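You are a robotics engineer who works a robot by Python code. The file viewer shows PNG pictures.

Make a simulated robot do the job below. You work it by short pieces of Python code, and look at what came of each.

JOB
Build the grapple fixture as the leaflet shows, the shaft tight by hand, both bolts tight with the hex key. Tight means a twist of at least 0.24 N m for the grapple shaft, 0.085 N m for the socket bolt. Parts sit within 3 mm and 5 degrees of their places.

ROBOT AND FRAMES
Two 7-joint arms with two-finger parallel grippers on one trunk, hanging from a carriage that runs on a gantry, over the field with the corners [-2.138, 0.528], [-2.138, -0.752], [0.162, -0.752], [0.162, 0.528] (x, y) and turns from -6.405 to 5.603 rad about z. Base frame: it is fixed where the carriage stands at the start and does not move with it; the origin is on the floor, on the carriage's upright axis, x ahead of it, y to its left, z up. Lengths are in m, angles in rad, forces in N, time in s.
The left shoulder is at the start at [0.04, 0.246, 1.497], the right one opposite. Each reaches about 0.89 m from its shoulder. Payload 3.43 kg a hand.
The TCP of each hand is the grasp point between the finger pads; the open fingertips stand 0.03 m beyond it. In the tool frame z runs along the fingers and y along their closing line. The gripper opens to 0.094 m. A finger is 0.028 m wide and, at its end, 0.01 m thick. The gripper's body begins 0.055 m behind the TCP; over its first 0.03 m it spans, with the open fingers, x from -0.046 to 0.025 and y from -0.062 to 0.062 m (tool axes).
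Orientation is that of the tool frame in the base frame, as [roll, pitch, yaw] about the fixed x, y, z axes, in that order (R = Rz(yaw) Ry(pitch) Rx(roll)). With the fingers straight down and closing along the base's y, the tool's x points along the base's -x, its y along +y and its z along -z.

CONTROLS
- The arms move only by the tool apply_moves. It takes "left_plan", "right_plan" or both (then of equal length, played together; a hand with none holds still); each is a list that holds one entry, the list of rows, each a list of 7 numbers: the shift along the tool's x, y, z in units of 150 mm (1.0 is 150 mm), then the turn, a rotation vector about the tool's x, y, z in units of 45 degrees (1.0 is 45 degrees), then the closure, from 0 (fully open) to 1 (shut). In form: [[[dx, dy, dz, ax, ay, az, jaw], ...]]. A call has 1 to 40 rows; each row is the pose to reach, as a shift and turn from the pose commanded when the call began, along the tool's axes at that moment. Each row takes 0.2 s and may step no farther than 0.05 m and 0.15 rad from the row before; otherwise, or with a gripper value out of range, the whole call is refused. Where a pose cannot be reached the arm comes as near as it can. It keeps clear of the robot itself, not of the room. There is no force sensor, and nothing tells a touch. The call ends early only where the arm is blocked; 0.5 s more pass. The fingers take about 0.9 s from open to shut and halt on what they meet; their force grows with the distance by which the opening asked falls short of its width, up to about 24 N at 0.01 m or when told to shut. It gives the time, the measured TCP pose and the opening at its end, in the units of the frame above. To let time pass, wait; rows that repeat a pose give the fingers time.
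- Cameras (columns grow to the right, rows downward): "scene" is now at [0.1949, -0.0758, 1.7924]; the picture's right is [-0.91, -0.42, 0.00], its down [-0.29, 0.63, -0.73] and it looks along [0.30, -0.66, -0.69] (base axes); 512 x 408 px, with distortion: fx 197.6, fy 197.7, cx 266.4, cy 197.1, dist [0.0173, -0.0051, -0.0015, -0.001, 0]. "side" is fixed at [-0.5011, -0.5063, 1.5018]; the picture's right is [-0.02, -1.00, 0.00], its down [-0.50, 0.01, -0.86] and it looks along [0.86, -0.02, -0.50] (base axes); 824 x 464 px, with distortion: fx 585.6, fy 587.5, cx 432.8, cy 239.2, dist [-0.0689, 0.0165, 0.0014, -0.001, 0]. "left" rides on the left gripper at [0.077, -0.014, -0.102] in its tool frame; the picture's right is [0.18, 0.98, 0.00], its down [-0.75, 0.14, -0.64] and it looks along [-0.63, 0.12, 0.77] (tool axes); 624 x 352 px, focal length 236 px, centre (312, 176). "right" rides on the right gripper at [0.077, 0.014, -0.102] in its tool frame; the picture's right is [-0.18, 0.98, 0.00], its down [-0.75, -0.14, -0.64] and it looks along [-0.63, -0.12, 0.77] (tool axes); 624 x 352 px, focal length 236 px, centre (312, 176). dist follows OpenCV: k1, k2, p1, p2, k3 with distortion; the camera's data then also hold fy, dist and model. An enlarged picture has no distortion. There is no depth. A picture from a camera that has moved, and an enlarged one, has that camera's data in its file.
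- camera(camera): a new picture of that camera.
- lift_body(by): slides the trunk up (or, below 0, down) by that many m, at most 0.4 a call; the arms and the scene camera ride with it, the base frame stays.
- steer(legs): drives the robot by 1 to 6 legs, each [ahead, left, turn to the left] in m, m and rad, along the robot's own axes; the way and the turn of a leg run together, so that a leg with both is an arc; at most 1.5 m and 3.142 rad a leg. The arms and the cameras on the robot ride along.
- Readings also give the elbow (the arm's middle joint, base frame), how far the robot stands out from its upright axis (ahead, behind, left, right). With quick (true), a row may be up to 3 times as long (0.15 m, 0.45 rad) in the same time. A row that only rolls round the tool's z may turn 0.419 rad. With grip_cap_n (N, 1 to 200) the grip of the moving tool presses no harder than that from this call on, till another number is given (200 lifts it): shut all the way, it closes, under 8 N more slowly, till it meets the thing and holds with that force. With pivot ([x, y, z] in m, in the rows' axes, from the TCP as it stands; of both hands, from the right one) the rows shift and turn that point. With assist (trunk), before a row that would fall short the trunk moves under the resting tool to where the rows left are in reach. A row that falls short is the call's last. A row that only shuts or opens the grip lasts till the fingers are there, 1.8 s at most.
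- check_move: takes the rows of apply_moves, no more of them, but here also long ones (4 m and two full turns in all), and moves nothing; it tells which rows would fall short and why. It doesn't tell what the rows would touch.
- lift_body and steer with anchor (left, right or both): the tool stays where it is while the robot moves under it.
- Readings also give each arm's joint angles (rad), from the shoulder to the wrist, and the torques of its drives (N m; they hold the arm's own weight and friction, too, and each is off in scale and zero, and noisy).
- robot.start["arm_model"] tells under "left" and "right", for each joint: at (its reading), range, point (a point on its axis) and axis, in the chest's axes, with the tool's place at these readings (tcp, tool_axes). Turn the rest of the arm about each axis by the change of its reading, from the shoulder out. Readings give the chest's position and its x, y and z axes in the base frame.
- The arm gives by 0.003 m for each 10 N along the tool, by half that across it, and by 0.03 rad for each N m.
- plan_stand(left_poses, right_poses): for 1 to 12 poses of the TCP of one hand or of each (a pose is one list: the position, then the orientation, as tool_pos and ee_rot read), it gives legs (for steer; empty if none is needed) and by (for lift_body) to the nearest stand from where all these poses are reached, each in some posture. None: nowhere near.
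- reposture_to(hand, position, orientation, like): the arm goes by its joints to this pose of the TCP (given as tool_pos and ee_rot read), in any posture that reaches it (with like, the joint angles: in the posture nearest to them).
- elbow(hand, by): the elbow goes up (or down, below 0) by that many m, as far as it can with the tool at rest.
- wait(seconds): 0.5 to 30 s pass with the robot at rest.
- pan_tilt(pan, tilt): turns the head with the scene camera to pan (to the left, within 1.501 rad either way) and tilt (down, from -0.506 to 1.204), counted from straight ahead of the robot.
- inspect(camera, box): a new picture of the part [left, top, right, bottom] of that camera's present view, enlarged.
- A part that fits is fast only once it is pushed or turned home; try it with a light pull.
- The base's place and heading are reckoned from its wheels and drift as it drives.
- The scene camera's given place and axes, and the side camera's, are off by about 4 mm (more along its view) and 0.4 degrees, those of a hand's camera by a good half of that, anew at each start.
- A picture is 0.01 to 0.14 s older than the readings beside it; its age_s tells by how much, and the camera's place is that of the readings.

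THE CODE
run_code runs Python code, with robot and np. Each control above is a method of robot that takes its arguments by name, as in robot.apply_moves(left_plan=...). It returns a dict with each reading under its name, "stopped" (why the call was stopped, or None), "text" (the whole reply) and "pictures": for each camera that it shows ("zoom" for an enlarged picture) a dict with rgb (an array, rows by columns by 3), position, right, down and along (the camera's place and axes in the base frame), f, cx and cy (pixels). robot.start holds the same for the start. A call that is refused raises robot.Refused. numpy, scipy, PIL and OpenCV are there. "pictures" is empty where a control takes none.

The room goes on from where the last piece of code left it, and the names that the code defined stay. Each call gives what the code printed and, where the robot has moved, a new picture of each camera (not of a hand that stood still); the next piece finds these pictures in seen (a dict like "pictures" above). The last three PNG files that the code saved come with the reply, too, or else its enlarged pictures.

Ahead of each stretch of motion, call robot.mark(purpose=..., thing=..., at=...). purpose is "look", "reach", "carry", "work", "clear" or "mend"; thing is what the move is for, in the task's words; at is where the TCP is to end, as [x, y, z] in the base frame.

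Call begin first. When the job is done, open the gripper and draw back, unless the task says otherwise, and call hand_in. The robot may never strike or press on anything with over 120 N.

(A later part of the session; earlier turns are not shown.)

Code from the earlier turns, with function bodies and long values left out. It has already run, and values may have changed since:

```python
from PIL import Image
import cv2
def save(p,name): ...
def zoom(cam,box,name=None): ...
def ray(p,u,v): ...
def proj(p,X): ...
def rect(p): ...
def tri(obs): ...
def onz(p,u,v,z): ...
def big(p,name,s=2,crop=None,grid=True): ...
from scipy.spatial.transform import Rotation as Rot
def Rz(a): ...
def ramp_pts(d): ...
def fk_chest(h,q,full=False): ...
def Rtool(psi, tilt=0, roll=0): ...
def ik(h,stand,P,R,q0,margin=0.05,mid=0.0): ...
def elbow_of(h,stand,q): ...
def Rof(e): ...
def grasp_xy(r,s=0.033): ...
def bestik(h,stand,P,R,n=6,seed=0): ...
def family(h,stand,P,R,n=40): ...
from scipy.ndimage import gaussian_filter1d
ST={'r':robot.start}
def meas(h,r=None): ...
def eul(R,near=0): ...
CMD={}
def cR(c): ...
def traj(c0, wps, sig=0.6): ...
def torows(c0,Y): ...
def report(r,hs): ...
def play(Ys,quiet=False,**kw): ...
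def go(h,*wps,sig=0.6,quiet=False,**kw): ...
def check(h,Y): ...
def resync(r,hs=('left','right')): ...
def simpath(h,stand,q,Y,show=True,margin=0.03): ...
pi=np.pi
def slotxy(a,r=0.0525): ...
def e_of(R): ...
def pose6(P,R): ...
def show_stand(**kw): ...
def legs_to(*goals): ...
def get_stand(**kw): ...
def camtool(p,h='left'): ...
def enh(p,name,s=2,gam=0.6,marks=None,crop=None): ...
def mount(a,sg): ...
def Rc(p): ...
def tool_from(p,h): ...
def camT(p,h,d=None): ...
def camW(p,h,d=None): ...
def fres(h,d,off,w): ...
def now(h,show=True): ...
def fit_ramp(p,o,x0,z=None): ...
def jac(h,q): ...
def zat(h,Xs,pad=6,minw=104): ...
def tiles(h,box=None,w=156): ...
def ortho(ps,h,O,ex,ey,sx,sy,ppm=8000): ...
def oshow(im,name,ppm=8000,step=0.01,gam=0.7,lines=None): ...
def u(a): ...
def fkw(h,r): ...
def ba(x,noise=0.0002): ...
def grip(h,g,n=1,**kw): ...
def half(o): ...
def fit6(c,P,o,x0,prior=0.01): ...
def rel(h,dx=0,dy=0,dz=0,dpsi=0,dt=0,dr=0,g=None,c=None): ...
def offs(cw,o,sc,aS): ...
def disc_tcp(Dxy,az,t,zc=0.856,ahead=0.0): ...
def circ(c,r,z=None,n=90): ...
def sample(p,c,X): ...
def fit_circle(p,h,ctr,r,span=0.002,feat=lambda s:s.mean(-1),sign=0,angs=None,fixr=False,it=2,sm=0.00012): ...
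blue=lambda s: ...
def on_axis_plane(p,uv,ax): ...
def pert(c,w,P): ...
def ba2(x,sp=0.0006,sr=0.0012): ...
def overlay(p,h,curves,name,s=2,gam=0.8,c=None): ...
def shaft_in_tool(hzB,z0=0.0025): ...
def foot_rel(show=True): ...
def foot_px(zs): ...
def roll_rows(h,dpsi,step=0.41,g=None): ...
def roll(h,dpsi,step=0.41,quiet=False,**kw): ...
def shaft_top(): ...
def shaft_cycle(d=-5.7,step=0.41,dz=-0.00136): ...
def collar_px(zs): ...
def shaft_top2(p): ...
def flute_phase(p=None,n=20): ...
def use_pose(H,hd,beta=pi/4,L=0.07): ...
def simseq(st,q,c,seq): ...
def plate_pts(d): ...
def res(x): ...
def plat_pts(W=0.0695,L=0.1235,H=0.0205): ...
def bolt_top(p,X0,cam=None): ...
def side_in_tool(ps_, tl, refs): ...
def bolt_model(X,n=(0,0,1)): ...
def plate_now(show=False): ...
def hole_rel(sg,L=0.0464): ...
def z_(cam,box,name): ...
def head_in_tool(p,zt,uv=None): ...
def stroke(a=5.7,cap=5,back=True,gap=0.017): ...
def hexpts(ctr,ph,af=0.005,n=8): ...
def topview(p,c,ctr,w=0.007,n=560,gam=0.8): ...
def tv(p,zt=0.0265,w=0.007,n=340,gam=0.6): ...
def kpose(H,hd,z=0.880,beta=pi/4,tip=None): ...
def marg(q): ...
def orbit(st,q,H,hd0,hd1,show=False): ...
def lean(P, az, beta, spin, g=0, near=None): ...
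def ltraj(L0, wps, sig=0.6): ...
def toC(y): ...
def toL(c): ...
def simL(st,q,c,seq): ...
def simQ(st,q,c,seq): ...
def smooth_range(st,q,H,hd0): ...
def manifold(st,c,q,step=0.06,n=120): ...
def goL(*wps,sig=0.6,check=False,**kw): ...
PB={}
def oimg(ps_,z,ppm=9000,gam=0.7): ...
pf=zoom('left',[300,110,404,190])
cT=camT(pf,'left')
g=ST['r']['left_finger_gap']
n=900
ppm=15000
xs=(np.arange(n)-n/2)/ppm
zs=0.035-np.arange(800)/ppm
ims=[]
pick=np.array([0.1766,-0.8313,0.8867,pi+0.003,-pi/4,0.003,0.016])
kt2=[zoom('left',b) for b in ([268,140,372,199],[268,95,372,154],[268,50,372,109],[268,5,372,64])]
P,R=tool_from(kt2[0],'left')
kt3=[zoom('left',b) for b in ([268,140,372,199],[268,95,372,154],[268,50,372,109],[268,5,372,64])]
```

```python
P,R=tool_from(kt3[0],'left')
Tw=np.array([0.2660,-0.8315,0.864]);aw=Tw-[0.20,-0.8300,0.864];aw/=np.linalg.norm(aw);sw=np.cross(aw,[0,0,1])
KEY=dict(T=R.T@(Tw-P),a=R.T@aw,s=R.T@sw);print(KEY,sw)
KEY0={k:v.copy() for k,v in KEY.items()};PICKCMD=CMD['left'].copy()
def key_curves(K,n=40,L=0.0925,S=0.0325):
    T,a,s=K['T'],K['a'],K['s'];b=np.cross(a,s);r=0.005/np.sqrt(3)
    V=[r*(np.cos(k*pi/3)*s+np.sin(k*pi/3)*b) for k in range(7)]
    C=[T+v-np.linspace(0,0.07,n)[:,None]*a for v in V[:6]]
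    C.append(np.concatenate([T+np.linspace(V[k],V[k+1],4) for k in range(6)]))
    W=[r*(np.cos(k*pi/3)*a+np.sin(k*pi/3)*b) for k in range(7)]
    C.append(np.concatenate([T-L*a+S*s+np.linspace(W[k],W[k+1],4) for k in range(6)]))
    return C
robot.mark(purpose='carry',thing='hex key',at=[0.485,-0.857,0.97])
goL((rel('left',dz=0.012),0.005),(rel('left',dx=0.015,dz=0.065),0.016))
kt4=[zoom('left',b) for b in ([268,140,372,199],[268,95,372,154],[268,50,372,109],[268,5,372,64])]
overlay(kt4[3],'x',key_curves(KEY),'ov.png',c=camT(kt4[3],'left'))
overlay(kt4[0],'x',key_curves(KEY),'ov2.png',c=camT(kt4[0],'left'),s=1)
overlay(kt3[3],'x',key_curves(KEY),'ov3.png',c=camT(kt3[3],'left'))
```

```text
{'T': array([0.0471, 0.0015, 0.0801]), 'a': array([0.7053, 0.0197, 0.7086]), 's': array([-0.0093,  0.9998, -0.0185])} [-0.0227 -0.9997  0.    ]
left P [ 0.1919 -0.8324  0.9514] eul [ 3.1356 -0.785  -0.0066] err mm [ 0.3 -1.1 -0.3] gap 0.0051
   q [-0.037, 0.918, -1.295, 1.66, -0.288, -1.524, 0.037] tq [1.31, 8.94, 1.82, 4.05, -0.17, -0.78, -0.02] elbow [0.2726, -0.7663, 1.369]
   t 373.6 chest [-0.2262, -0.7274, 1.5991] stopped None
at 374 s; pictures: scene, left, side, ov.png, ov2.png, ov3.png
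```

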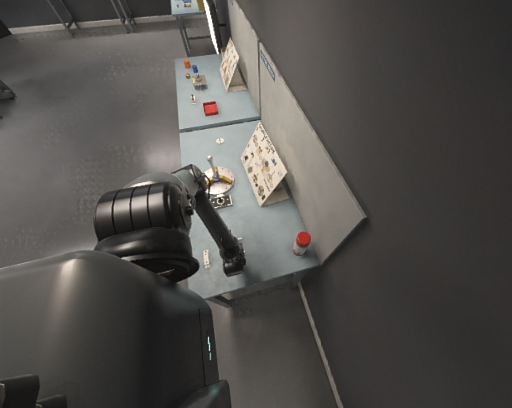

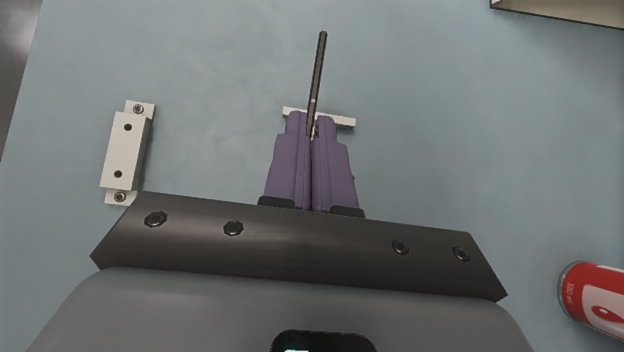

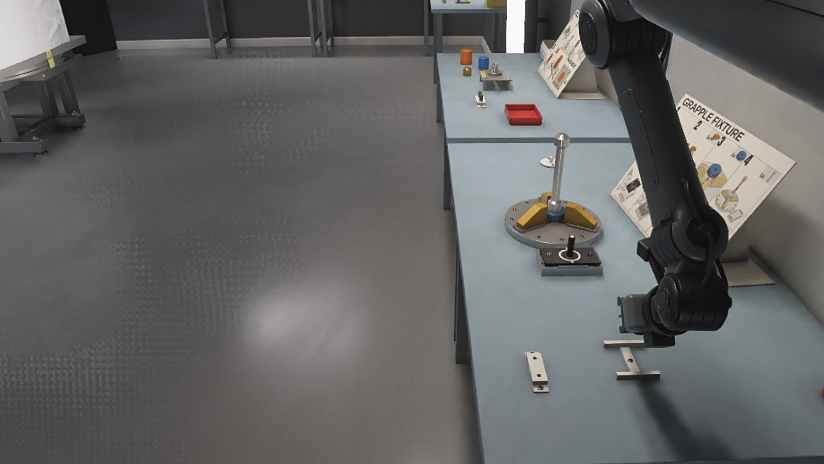

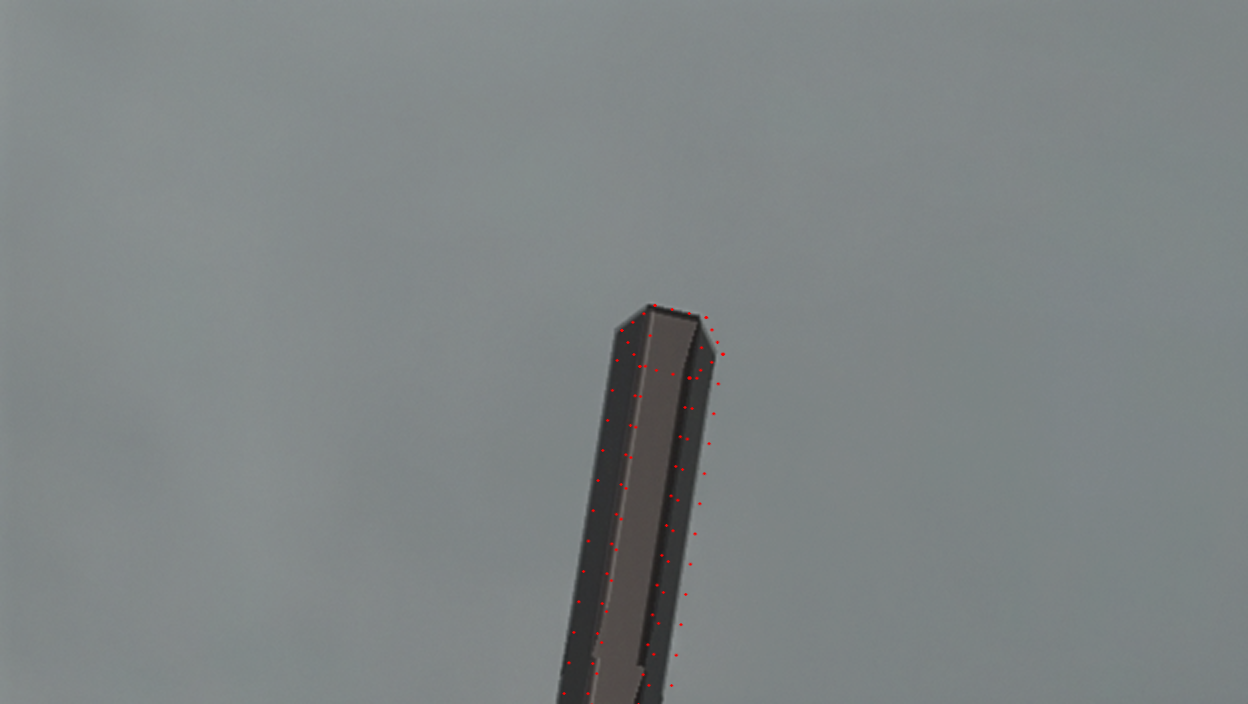

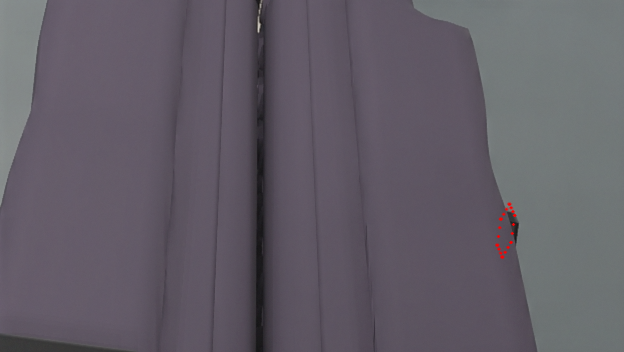

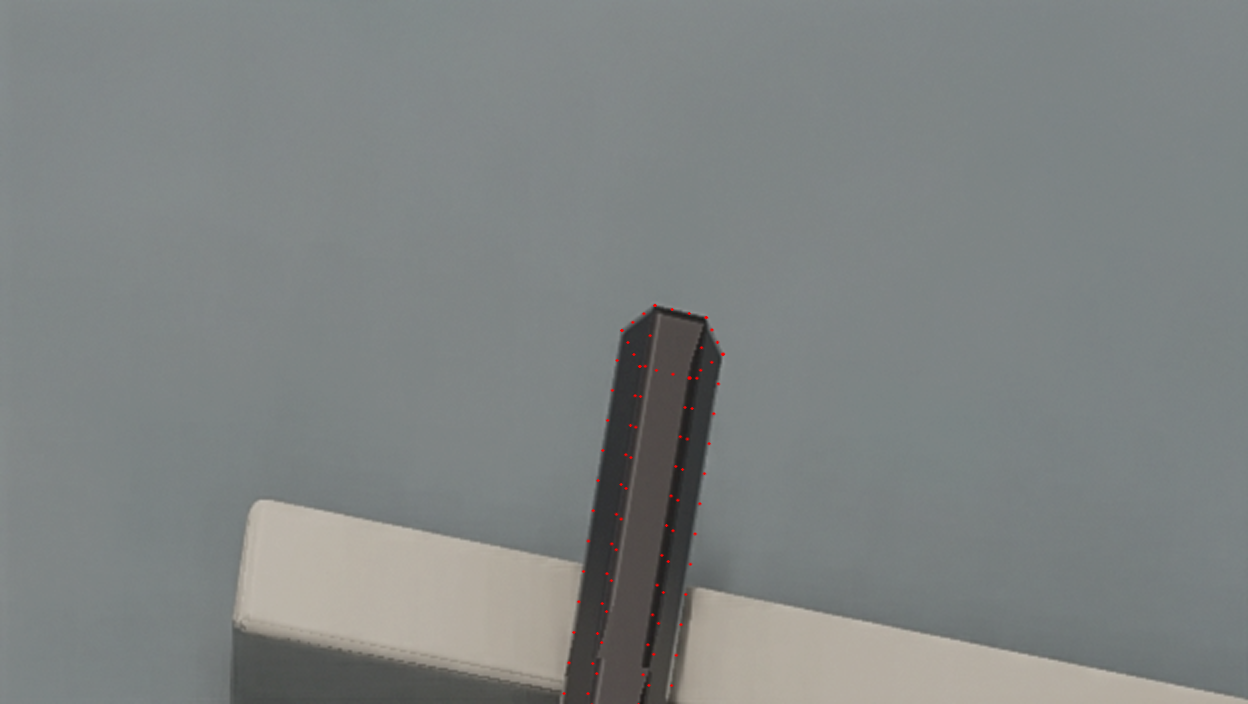

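```python
x,y,th=ST['r']['robot x, y, heading'];L=legs_to((x+0.186,y,th));print(x,y,th,L)
r=robot.steer(legs=L);print(r['stopped'],r['robot x, y, heading']);resync(r);report(r,['left']);print(CMD['left'])
```

```text
-0.2246 -0.7248 -1.568 [[0.0005201161060136897, 0.18599927279222428, 0.0]]
None [-0.0402, -0.7284, -1.567]
left P [ 0.3722 -0.8321  0.9512] eul [ 3.1356 -0.788  -0.0076] err mm [0. 0. 0.] gap 0.0051
   q [-0.035, 0.918, -1.297, 1.658, -0.288, -1.524, 0.037] tq [1.64, 9.51, 1.92, 4.96, -0.14, -0.65, -0.01] elbow [0.4529, -0.7681, 1.368]
   t 375.4 chest [-0.044, -0.7276, 1.5988] stopped None
[ 0.3722 -0.8321  0.9512  3.1356 -0.788  -0.0076  0.    ]
at 375 s; pictures: scene, right, left, side
```

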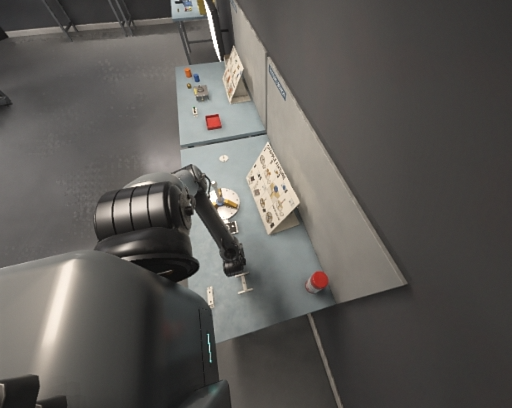

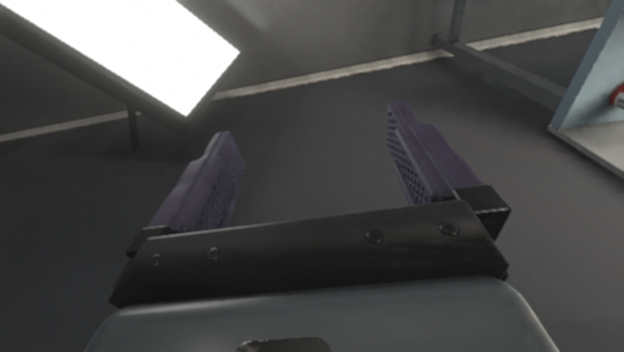

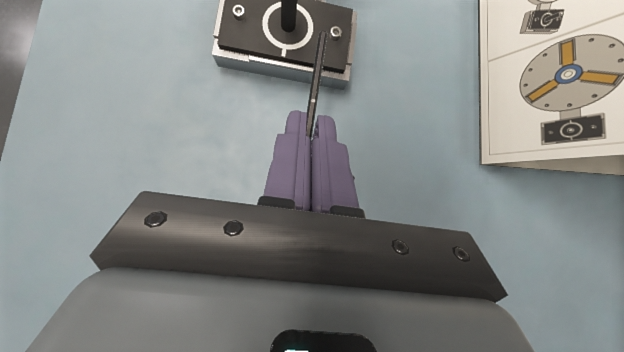

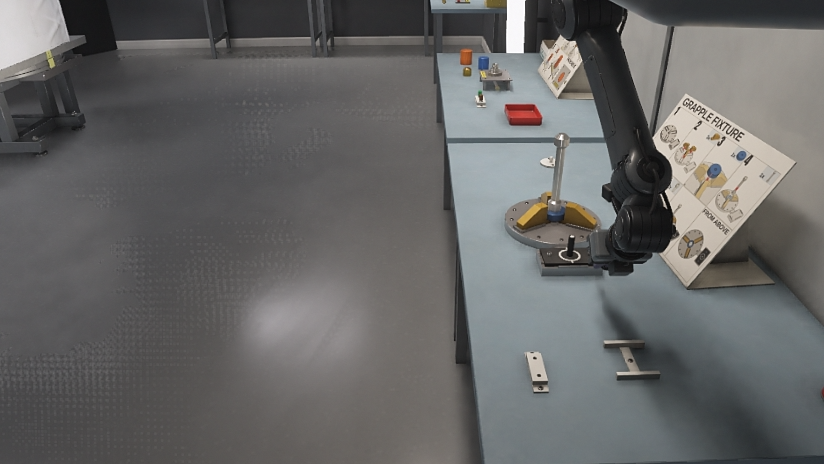

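```python
ring=plate_now(True)
for nm,sg in (('H1',1),('H2',-1)):
    X=ring+[0,sg*0.0424,0.0058];ph=zat('left',circ(X,0.008));ch=camW(ph,'left')
    a,ra,ea=fit_circle(ch,None,X,0.0032,span=0.0008,sign=1,it=3,sm=0.00008);print(nm,a,ra,ea,a-ring)
    PB[nm]=topview(ph,ch,a,w=0.006,n=480)
Image.fromarray(np.concatenate([PB['H1'],PB['H2']],1)).save('cmp.png')
GC=np.array([-0.0085,0,0.024])
def key_move(K,x):
    # x: tip shift along y (by turning about the grip), grip shift y, pivot, twist, slip
    a,s=K['a'],K['s'];b=np.cross(a,s);G=K['T']-0.079*a
    Rr=Rot.from_rotvec(b*x[0]+s*x[2]+a*x[3]).as_matrix()
    a2,s2=Rr@a,Rr@s;return dict(T=G+s*x[1]+a2*(0.079+x[4]),a=a2,s=s2)
def key_sil(p,K,ts):
    c=camT(p,'left');a,s=K['a'],K['s'];out=[]
    for t in ts:
        C=K['T']-t*a;d=np.linspace(-0.005,0.005,201);X=C+d[:,None]*s
        uv=proj(c,X);H,W=p['rgb'].shape[:2]
        if uv.min()<2 or uv[:,0].max()>W-2 or uv[:,1].max()>H-2: continue
        g=gaussian_filter1d(sample(p,c,X).mean(-1),1.5,order=1)
        i0=np.argmin(g[:70]);i1=131+np.argmax(g[131:]);out.append([t,d[i0],d[i1],-g[i0],g[i1]])
    return np.array(out)
for p in (kt4[3],kt4[2]):
    o=key_sil(p,KEY,np.arange(0.003,0.05,0.004));print(np.c_[o[:,0]*1000,(o[:,1]+o[:,2])*500,(o[:,2]-o[:,1])*1000].round(2).T)
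```

```text
ring [ 0.5043 -0.8049  0.8758] 0.022250190262790008 2.0005547020583367e-05
H1 [ 0.504  -0.7627  0.8816] 0.0032726347236903775 2.009046123999732e-05 [-0.0003  0.0422  0.0058]
H2 [ 0.504  -0.8476  0.8816] 0.0033025720682533163 2.534979347771e-05 [-0.0003 -0.0426  0.0058]
[[ 3.    7.   11.   15.   19.  ]
 [-0.4  -0.4  -0.37 -0.37 -0.37]
 [ 5.7   5.7   5.65  5.75  5.75]]
[[15.   19.   23.   27.   31.   35.   39.   43.   47.  ]
 [-0.4  -0.37 -0.35 -0.4  -0.35 -0.35 -0.35 -0.37 -0.35]
 [ 5.7   5.75  5.7   5.7   5.7   5.7   5.7   5.75  5.7 ]]
at 375 s; pictures: cmp.png
```

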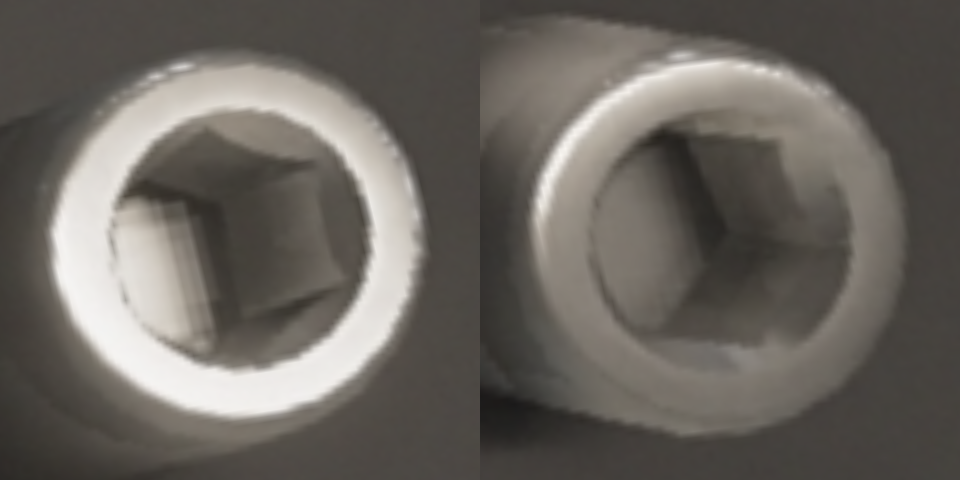

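```python
KEY['T']=KEY['T']-0.00037*KEY['s']
PH1=np.radians(42.0);PH2=np.radians(55.2)
H1=np.array([0.504,-0.7630]);H2=np.array([0.504,-0.8478]);ZH=0.8830
def kp(X,phi,K=None):
    K=K or KEY;a=K['a']/np.linalg.norm(K['a']);s=K['s']-a*(K['s']@a);s/=np.linalg.norm(s)
    A=np.c_[a,s,np.cross(a,s)];aw=np.array([0,0,-1.]);sw=np.array([np.cos(phi),np.sin(phi),0]);R=np.c_[aw,sw,np.cross(aw,sw)]@A.T
    return np.r_[np.array(X)-R@K['T'],eul(R,2*pi+phi-pi/2),0]
def tipw(c,K=None): return c[:3]+cR(c)@(K or KEY)['T']
f2=PH2+pi/3
hv=kp([*H2,ZH+0.008],f2);print(hv)
wps=[(lean([0.40,-0.84,1.0],0.05,pi/4,pi+0.6),0.02,0.13),(kp([H2[0]-0.012,H2[1]-0.006,ZH+0.05],f2),0.02,0.13),(kp([*H2,ZH+0.025],f2),0.012),(hv,0.006)]
Y=goL(*wps,check=True)
T=np.array([tipw(c) for c in Y]);print(np.c_[T,np.linalg.norm(T[:,:2]-ring[:2],axis=1)][::3].round(3))
st=(-0.044,-0.7276,-1.572,1.5988);q=np.array(ST['r']['left_joint angles'])
Q,e=simpath('left',st,q,Y);print(Q[::4].round(2),e,np.abs(np.diff(Q,axis=0)).max(0).round(2))
```

```text
[ 0.4828 -0.857   0.981   6.7361  0.7828 -0.0278  0.    ]
35 every row is in reach
[[ 0.463 -0.832  0.93   0.049]
 [ 0.477 -0.82   0.956  0.031]
 [ 0.484 -0.807  0.971  0.02 ]
 [ 0.482 -0.796  0.965  0.024]
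 [ 0.477 -0.792  0.957  0.03 ]
 [ 0.472 -0.794  0.949  0.034]
 [ 0.469 -0.802  0.941  0.035]
 [ 0.47  -0.816  0.935  0.036]
 [ 0.477 -0.833  0.932  0.039]
 [ 0.489 -0.85   0.932  0.047]
 [ 0.503 -0.848  0.909  0.044]
 [ 0.504 -0.848  0.892  0.043]]
[[-0.04  0.92 -1.29  1.66 -0.28 -1.53  0.05]
 [-0.2   1.02 -1.1   1.81 -0.09 -1.55  0.26]
 [-0.34  1.02 -0.94  1.84  0.14 -1.55  0.48]
 [-0.45  0.98 -0.8   1.83  0.36 -1.54  0.69]
 [-0.51  0.92 -0.69  1.81  0.57 -1.54  0.91]
 [-0.52  0.86 -0.62  1.77  0.78 -1.55  1.14]
 [-0.51  0.81 -0.58  1.73  0.98 -1.57  1.38]
 [-0.47  0.76 -0.54  1.66  1.15 -1.58  1.6 ]
 [-0.49  0.6  -0.38  1.53  1.06 -1.42  1.55]] 0.00019767120488358973 [0.05 0.06 0.06 0.04 0.06 0.05 0.06]
at 375 s; pictures: scene, side
```

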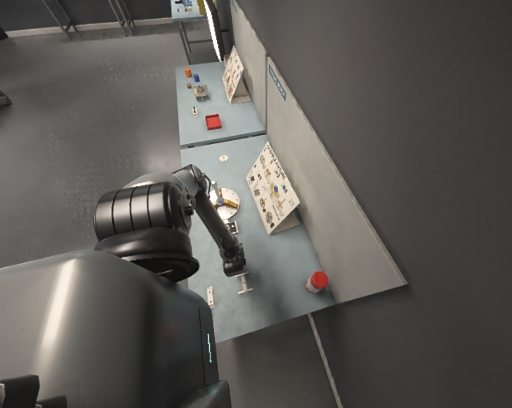

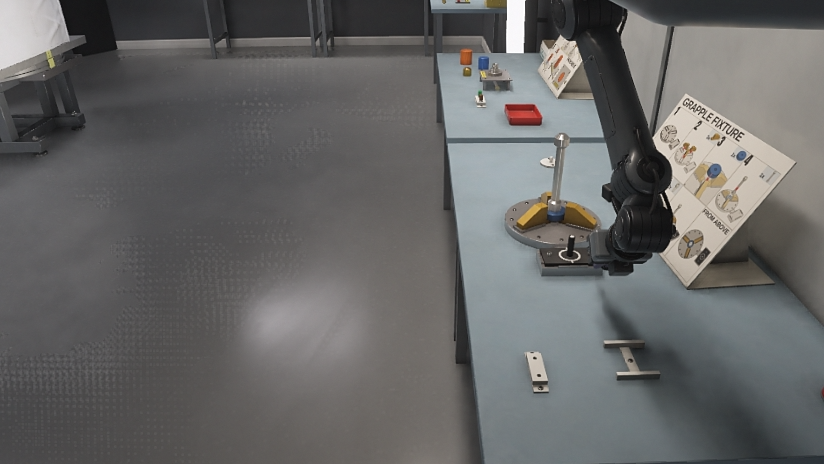

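```python
wps=[(lean([0.392,-0.84,1.008],0.05,pi/4,pi+0.6),0.02,0.13),(kp([H2[0]-0.014,H2[1]-0.006,ZH+0.062],f2),0.02,0.13),(kp([*H2,ZH+0.025],f2),0.012),(hv,0.006)]
robot.mark(purpose='carry',thing='hex key',at=[float(x) for x in hv[:3]])
goL(*wps)
tl=now('left')
pa=z_('left',[268,5,372,64],'pa');sa=z_('side',[564,231,620,263],'sa')
```

```text
left P [ 0.4834 -0.8591  0.983 ] eul [ 6.7328  0.783  -0.0286] err mm [ 0.6 -2.1  2. ] gap 0.0051
   q [-0.48, 0.585, -0.379, 1.52, 1.058, -1.408, 1.534] tq [-0.51, 8.86, 3.3, 4.58, 1.0, 0.1, 0.03] elbow [0.3787, -0.6612, 1.3312]
   t 383.4 chest [-0.0434, -0.7266, 1.5977] stopped None
left cam-TCP [ 0.4842 -0.8574  0.983 ] [ 6.7317  0.7795 -0.026 ] minus cmd mm [ 1.4  -0.48  1.97] mrad [-4.4 -3.3  1.7]
at 383 s; pictures: scene, left, side, pa.png, sa.png
```

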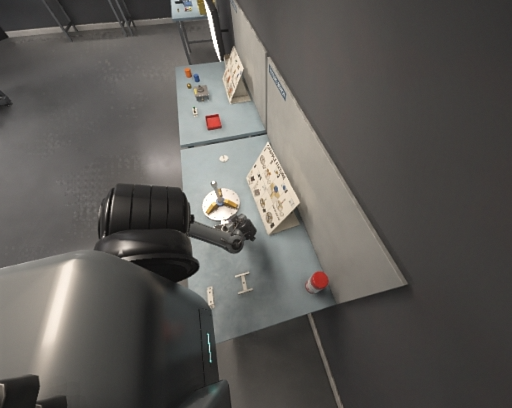

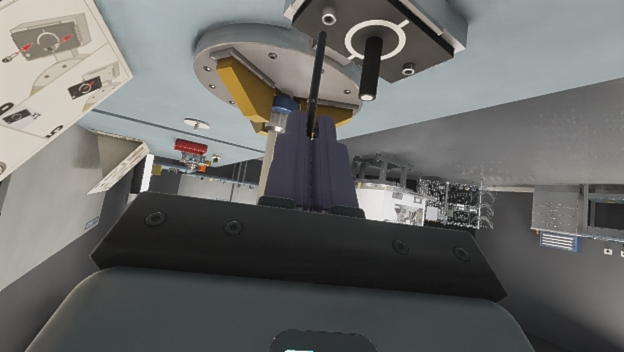

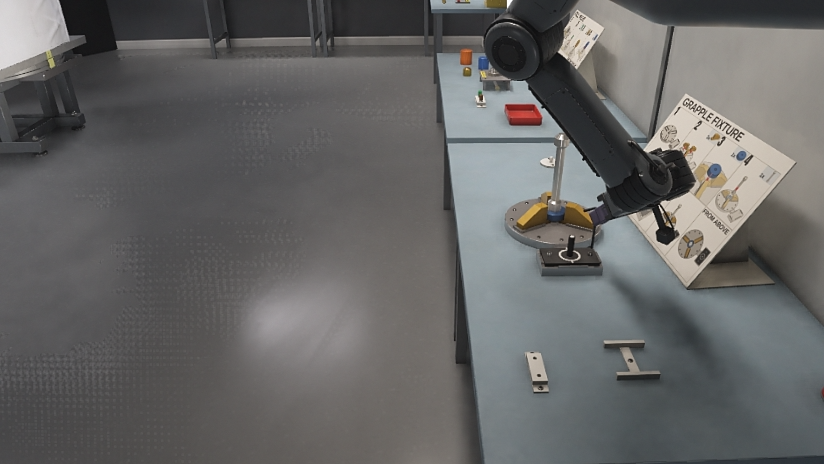

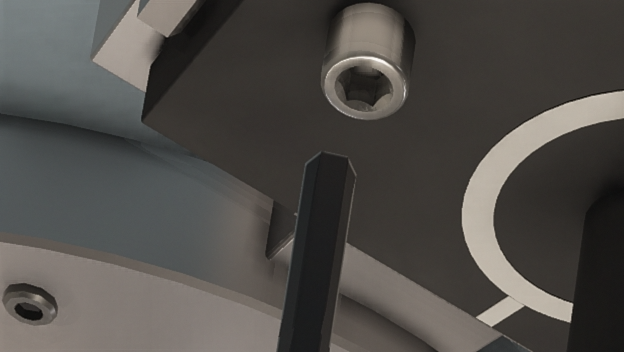

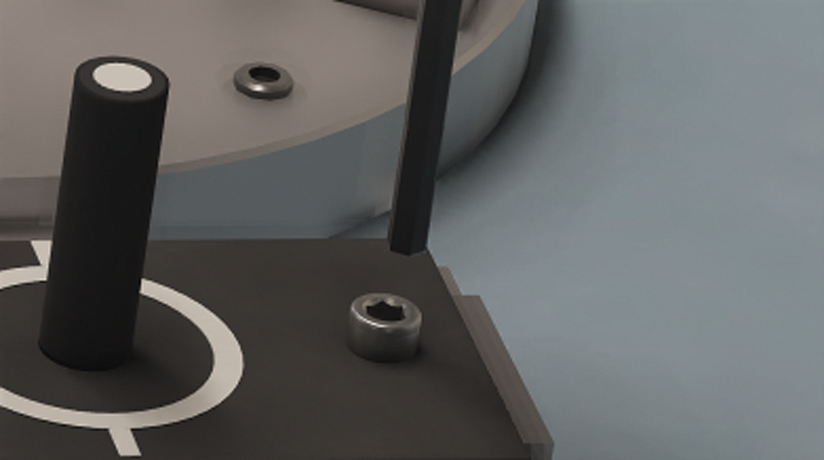

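```python
def vplane(p,c,S,w=0.009,h0=-0.008,h1=0.026,ppm=20000):
    v=S-c['position'];v[2]=0;v/=np.linalg.norm(v);n=np.array([v[1],-v[0],0])
    d=np.arange(-w,w,1/ppm);h=np.arange(h1,h0,-1/ppm)
    X=S+d[None,:,None]*n+h[:,None,None]*np.array([0,0,1.])
    return sample(p,c,X),d,h,n,v
def sock(p,c,X0):
    a,ra,ea=fit_circle(c,None,X0,0.0033,span=0.0007,sign=0,it=3,sm=0.00008,fixr=True);return a,ea
def key_line(im,d,h,hs,d0=0):
    g=gaussian_filter1d(gaussian_filter1d(np.log(im.mean(-1)+8),2,axis=1,order=1),8,axis=0);out=[]
    for hh in hs:
        i=np.argmin(abs(h-hh));best=None;row=g[i]
        for wpx in range(100,120):
            sc=np.minimum(-row[:-wpx],0.04)+np.minimum(row[wpx:],0.04)+0.05*(row[wpx:]-row[:-wpx]);j=np.argmax(sc)
            if best is None or sc[j]>best[0]: best=(sc[j],(d[j]+d[j+wpx])/2,wpx/20)
        out.append([hh,best[1],best[2]])
    return np.array(out)
SS={}
def look(H,sbox,hs,Sh=None,show=True):
    pa=zoom('left',[268,0,372,59]);sa=zoom('side',sbox);ca=camW(pa,'left')
    tl=tool_from(pa,'left');tip=tl[0]+tl[1]@KEY['T']
    S1,e1=sock(pa,ca,Sh(ca) if Sh else np.r_[H,ZH]);S2=SS[tuple(sbox)]
    A=[];b=[];ims=[]
    for p,c,S in ((pa,ca,S1),(sa,sa,S2)):
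        im,d,h,n,v=vplane(p,c,S);o=key_line(im,d,h,hs);m=np.median(o[:,1]);ok=abs(o[:,1]-m)<0.0004
        print('lat mm',(o[:,1]*1000).round(2),'w',o[:,2].round(1));A.append(n[:2]);b.append(np.median(o[ok,1][:4]))
        im=np.clip(255*(im/255.*1.5)**0.6,0,255).astype(np.uint8)
        for dd in (-0.0033,0,0.0033): cv2.line(im,(int((dd-d[0])*20000),int(h[0]*20000)-30),(int((dd-d[0])*20000),int(h[0]*20000)+30),(255,0,0),1)
        for hh in np.arange(0,0.026,0.005): cv2.line(im,(0,int((h[0]-hh)*20000)),(25,int((h[0]-hh)*20000)),(255,0,0),1)
        ims.append(im)
    xy=np.linalg.solve(np.array(A),np.array(b));print('key - socket xy mm',(xy*1000).round(2),'| by hand model',((tip-S1)*1000).round(2),'S',S1,'fit',round(e1*1000,3))
    Image.fromarray(np.concatenate(ims,1)).save('look.png');ST['pa']=pa;ST['sa']=sa;ST['S1']=S1
    return xy
SB2=[564,231,620,263]
SS[tuple(SB2)],e=sock(sa,sa,onz(sa,385,310,ZH));print(SS,e)
overlay(sa,'x',[circ(SS[tuple(SB2)],0.0033,n=24),circ(SS[tuple(SB2)]-[0,0,0.0005],0.0049,n=24)],'ov.png',c=sa,s=2,gam=0.6)
ca=camW(pa,'left');X0=onz(ca,365,87,ZH);print(X0)
xy=look(X0[:2],SB2,np.arange(0.014,0.025,0.0015))
overlay(ST['pa'],'x',key_curves(KEY),'ov2.png',c=camT(ST['pa'],'left'),gam=0.5)
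```

```text
{(564, 231, 620, 263): array([ 0.4977, -0.8423,  0.883 ])} 0.0001319812793269396
[ 0.5034 -0.8469  0.883 ]
lat mm [2.25 2.25 2.25 2.25 2.22 2.22 2.22 2.22] w [5.4 5.4 5.4 5.5 5.6 5.6 5.4 5.4]
lat mm [1.92 2.15 1.9  1.85 1.85 1.8  1.7  1.72] w [5.2 5.  5.3 5.3 5.3 5.2 5.2 5.2]
key - socket xy mm [ 0.63 -2.23] | by hand model [ 1.34 -1.56  9.9 ] S [ 0.5038 -0.8468  0.883 ] fit 0.02
at 383 s; pictures: ov.png, look.png, ov2.png
```

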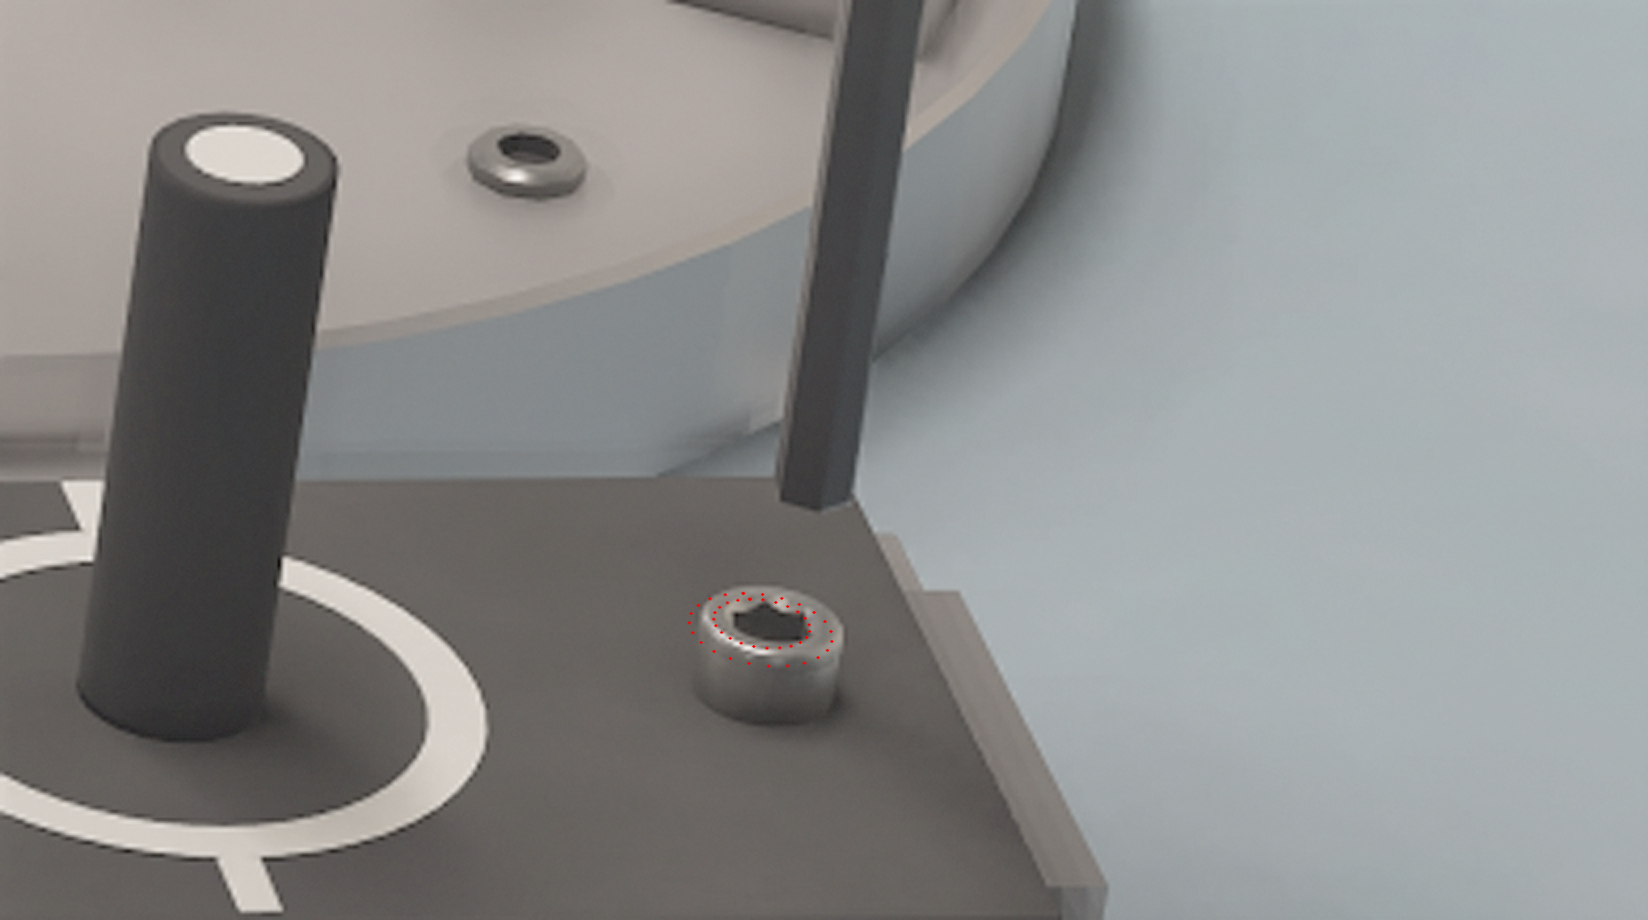

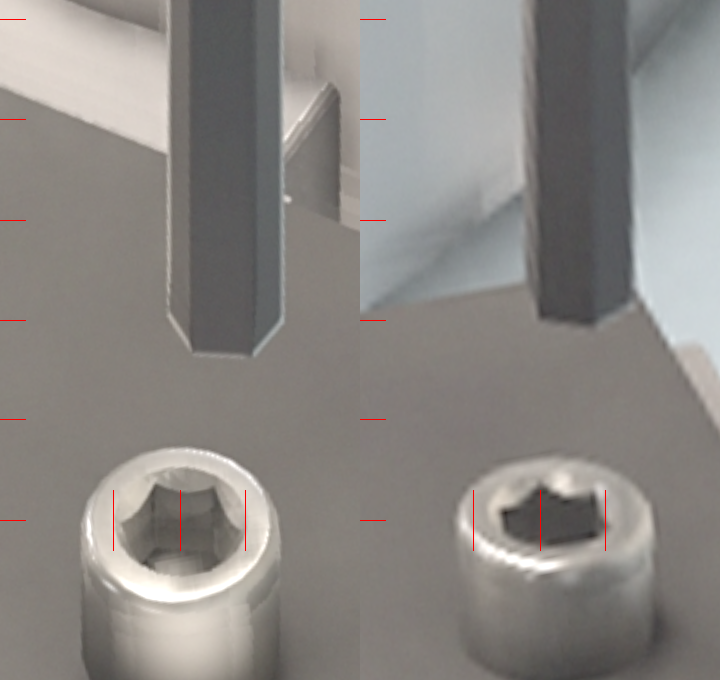

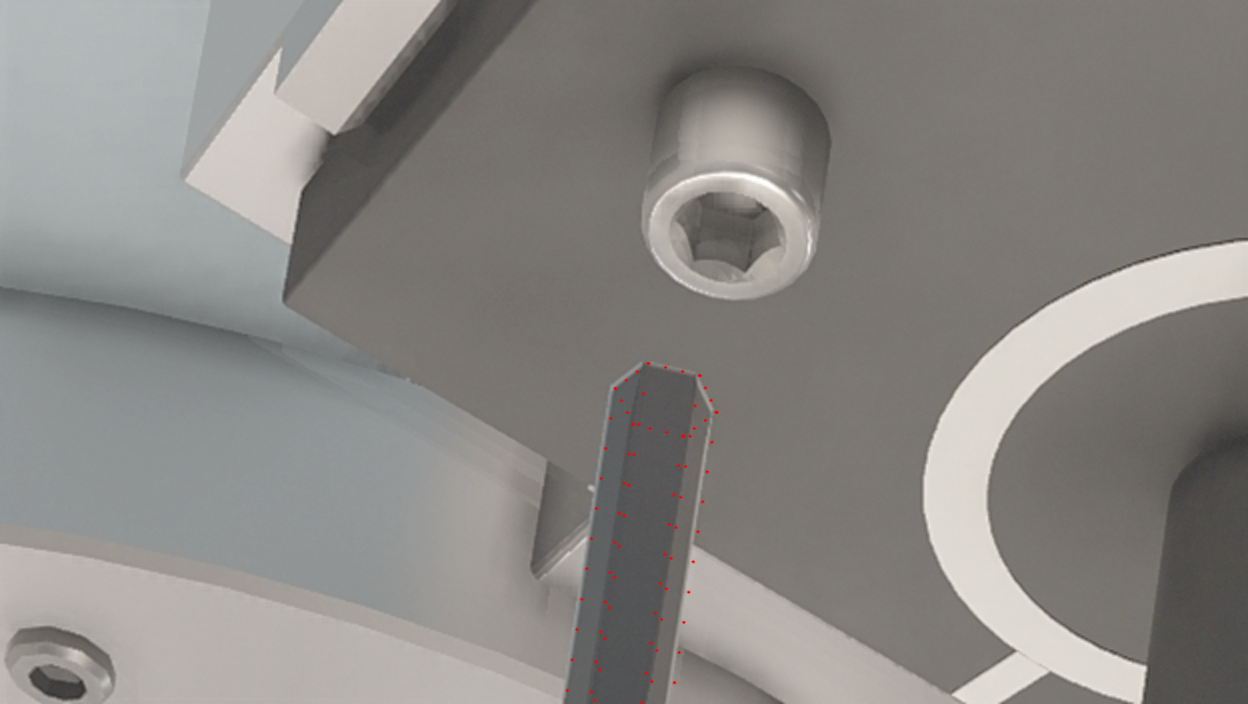

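```python
S2=SS[tuple(SB2)];_,_,_,n2,v2=vplane(sa,sa,S2);SS[tuple(SB2)]=S2+0.0008*n2+[0,0,0.0005]
KEY['T']=KEY['T']-0.0002*KEY['s']
xy=look(ST['S1'][:2],SB2,np.arange(0.014,0.025,0.0015))
goL((rel('left',dx=-xy[0],dy=-xy[1],dz=-0.004),0.002),(rel('left',dx=-xy[0],dy=-xy[1],dz=-0.0075),0.0015))
xy=look(ST['S1'][:2],SB2,np.arange(0.012,0.025,0.0015))
```

```text
lat mm [2.25 2.25 2.25 2.25 2.25 2.22 2.22 2.22] w [5.4 5.4 5.4 5.5 5.6 5.6 5.4 5.4]
lat mm [1.15 1.3  1.07 1.07 1.02 0.95 0.95 0.92] w [5.3 5.  5.4 5.2 5.4 5.2 5.1 5.2]
key - socket xy mm [ 1.56 -1.7 ] | by hand model [ 1.43 -1.74  9.89] S [ 0.5038 -0.8468  0.883 ] fit 0.02
left P [ 0.4828 -0.8573  0.976 ] eul [ 6.7328  0.782  -0.0256] err mm [ 1.6 -2.   2.5] gap 0.0051
   q [-0.478, 0.56, -0.367, 1.494, 1.042, -1.382, 1.538] tq [-0.52, 8.32, 2.96, 5.39, 0.88, 0.08, -0.02] elbow [0.373, -0.6576, 1.3261]
   t 384.9 chest [-0.0434, -0.7266, 1.5977] stopped None
lat mm [1.22 1.22 1.22 1.25 1.2  1.2  1.07 0.85 0.65] w [5.4 5.4 5.4 5.5 5.6 5.6 5.6 5.7 5.7]
lat mm [-0.35 -0.15 -0.38 -0.4  -0.45 -0.48 -0.5  -0.58 -0.53] w [5.3 5.  5.4 5.2 5.3 5.2 5.2 5.2 5.2]
key - socket xy mm [ 1.99 -0.29] | by hand model [ 0.63 -0.97  2.06] S [ 0.5032 -0.8463  0.883 ] fit 0.127
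at 385 s; pictures: scene, left, side, look.png
```

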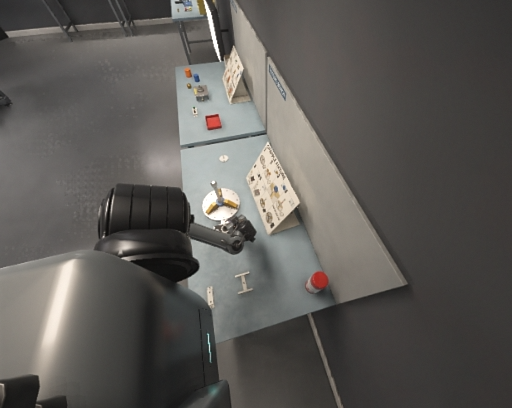

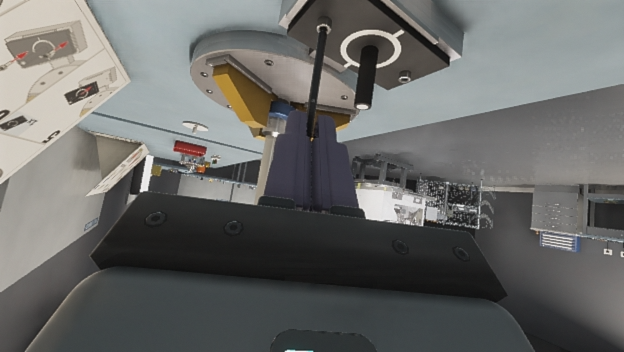

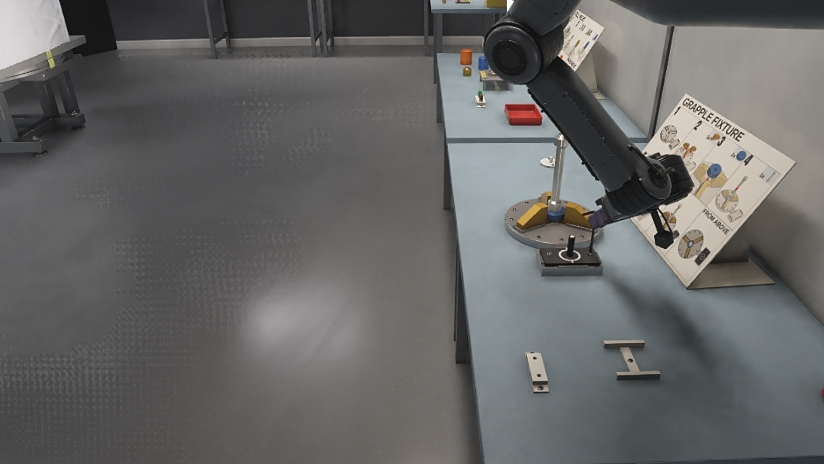

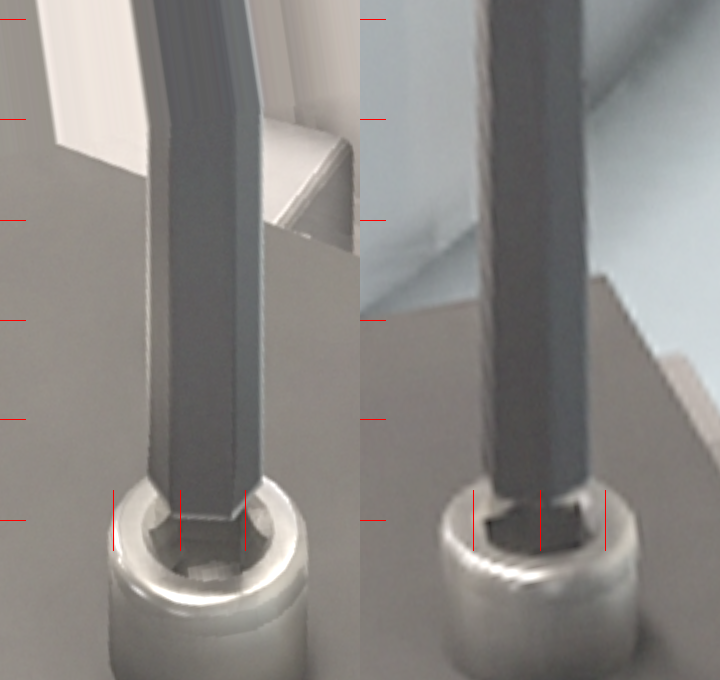

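```python
def head_mid(im,d,h):
    g=gaussian_filter1d(np.log(im[(h<-0.0008)&(h>-0.004)].mean((0,2))+8),2,order=1);best=None
    for wpx in range(192,204):
        sc=np.minimum(g[:-wpx],0.03)+np.minimum(-g[wpx:],0.03)+0.05*(g[:-wpx]-g[wpx:]);j=np.argmax(sc)
        if best is None or sc[j]>best[0]: best=(sc[j],(d[j]+d[j+wpx])/2,wpx/20)
    return best[1],best[2]
def look(H,sbox,hs=np.arange(0.006,0.019,0.002),name='look.png'):
    pa=zoom('left',[268,0,372,59]);ca=camW(pa,'left');P,R=tool_from(pa,'left');tip=P+R@KEY['T']
    views=[(pa,ca,np.r_[H,ZH])]
    if sbox: sa=zoom('side',sbox);views.append((sa,sa,SS[tuple(sbox)]));ST['sa']=sa
    A=[];b=[];ims=[]
    for k,(p,c,S) in enumerate(views):
        im,d,h,n,v=vplane(p,c,S);m,w=head_mid(im,d,h)
        if k==0: S=S+m*n;im,d,h,n,v=vplane(p,c,S);m,w=head_mid(im,d,h);ST['S1']=S
        o=key_line(im,d,h,hs);o[:,1]-=m if k==0 else 0
        print('head mid %.2f w %.1f'%(m*1000,w),'key lat mm',(o[:,1]*1000).round(2),'w',o[:,2].round(1));A.append(n[:2]);b.append(np.median(o[:4,1]))
        im=np.clip(255*(im/255.*1.5)**0.6,0,255).astype(np.uint8)
        for hh in np.arange(0,0.026,0.005): cv2.line(im,(0,int((h[0]-hh)*20000)),(25,int((h[0]-hh)*20000)),(255,0,0),1)
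        cv2.line(im,(180,640),(180,680),(255,0,0),1);ims.append(im)
    xy=np.linalg.solve(np.array(A),np.array(b)) if sbox else None
    print('key - socket xy mm',None if xy is None else (xy*1000).round(2),'tip',tip)
    Image.fromarray(np.concatenate(ims,1)).save(name);ST['pa']=pa
    return xy
xy=look(H2,SB2)
robot.mark(purpose='work',thing='second socket bolt, hex key',at=[float(x) for x in rel('left',dz=-0.006)[:3]])
goL((rel('left',dy=-0.0001,dz=-0.0042),0.001))
xy=look(H2,SB2)
```

```text
head mid -0.03 w 9.7 key lat mm [-0.3  -0.3  -0.3  -0.3  -0.3  -0.27 -0.32] w [5.4 5.4 5.4 5.4 5.4 5.5 5.6]
head mid -0.03 w 9.7 key lat mm [-0.   -0.35 -0.35 -0.33 -0.1  -0.4  -0.45] w [5.  5.2 5.2 5.2 5.  5.3 5.3]
key - socket xy mm [0.02 0.35] tip [ 0.5038 -0.8473  0.8851]
left P [ 0.4818 -0.8558  0.9717] eul [ 6.7358  0.784  -0.0316] err mm [ 0.6 -0.4  2.4] gap 0.0051
   q [-0.473, 0.548, -0.363, 1.478, 1.035, -1.367, 1.543] tq [-1.61, 6.82, 2.85, 4.34, 0.75, -0.03, -0.15] elbow [0.3673, -0.657, 1.3219]
   t 386.4 chest [-0.0433, -0.7266, 1.5977] stopped None
head mid -0.00 w 10.0 key lat mm [-0.25 -0.22 -0.27 -0.27 -0.27 -0.3  -0.55] w [5.5 5.4 5.4 5.4 5.4 5.6 5.7]
head mid -0.05 w 9.7 key lat mm [-0.38 -0.38 -0.4  -0.45 -0.25 -0.48 -0.48] w [5.2 5.2 5.2 5.3 5.  5.4 5.4]
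key - socket xy mm [0.13 0.37] tip [ 0.5031 -0.8468  0.8812]
at 386 s; pictures: scene, left, side, look.png
```

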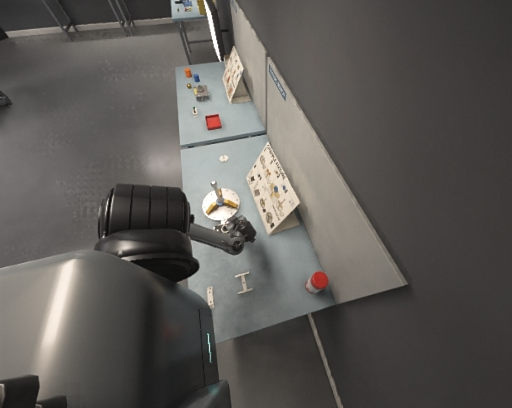

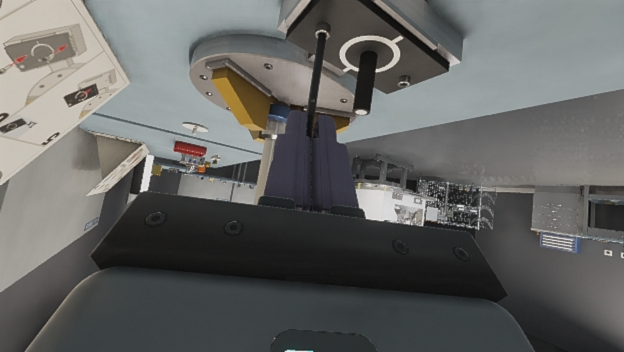

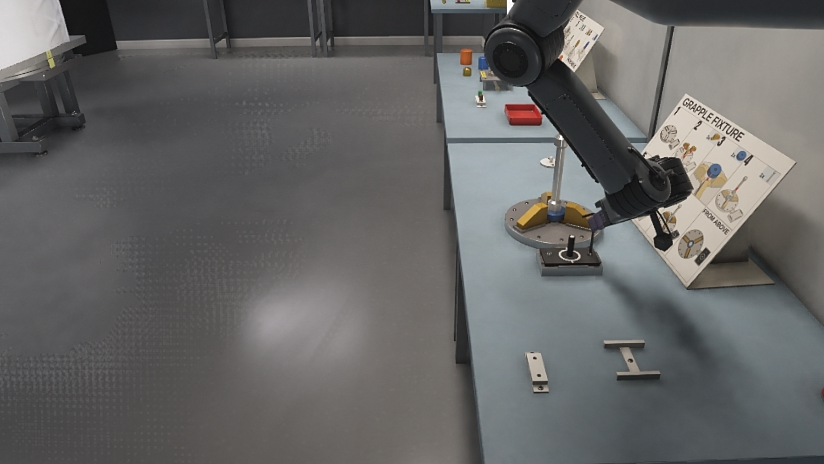

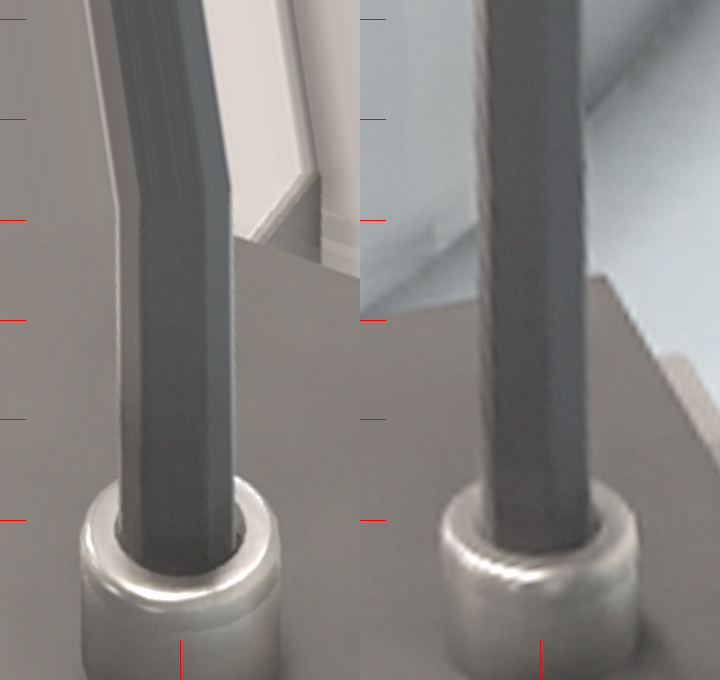

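```python
def depth():
    # how far the head's top lies up the key from its tip, from the head's outline in the hand picture
    pa=zoom('left',[268,0,372,59]);ca=camW(pa,'left');P,R=tool_from(pa,'left');tip=P+R@KEY['T']
    im,d,h,n,v=vplane(pa,ca,tip,h0=-0.012,h1=0.012);m=np.log(im.mean(-1)+8)
    el=np.arctan2(ca['position'][2]-tip[2],np.linalg.norm((ca['position']-tip)[:2]))
    col=gaussian_filter1d(m[:,170:190].mean(1),2,order=1);k=(h<0.004)&(h>-0.005);j=np.argmax(np.where(k,col,-9))
    return (h[j]+0.0033*np.tan(el))*1000,tip
print(depth())
goL((rel('left',dy=-0.0002,dz=-0.0022),0.001))
xy=look(H2,SB2,np.arange(0.005,0.014,0.002));print(depth())
overlay(ST['pa'],'x',key_curves(KEY),'ov2.png',c=camT(ST['pa'],'left'),gam=0.5)
```

```text
(np.float64(0.8648349563685027), array([ 0.5031, -0.8468,  0.8812]))
left P [ 0.4826 -0.8563  0.9694] eul [ 6.7328  0.78   -0.0256] err mm [ 1.4 -0.7  2.3] gap 0.0051
   q [-0.469, 0.539, -0.356, 1.47, 1.025, -1.361, 1.543] tq [-0.46, 6.66, 2.75, 4.05, 0.6, -0.06, -0.06] elbow [0.3698, -0.6596, 1.3225]
   t 387.5 chest [-0.0433, -0.7266, 1.5978] stopped None
head mid -0.00 w 9.9 key lat mm [1.22 1.22 1.22 1.2  1.2 ] w [5.4 5.4 5.4 5.4 5.4]
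head mid -0.03 w 9.7 key lat mm [-0.3  -0.3  -0.1  -0.1  -0.15] w [5.2 5.2 5.  5.  5. ]
key - socket xy mm [ 1.8 -0.4] tip [ 0.504  -0.8466  0.8803]
(np.float64(2.8129942368021004), array([ 0.504 , -0.8466,  0.8803]))
at 388 s; pictures: scene, side, look.png, ov2.png
```

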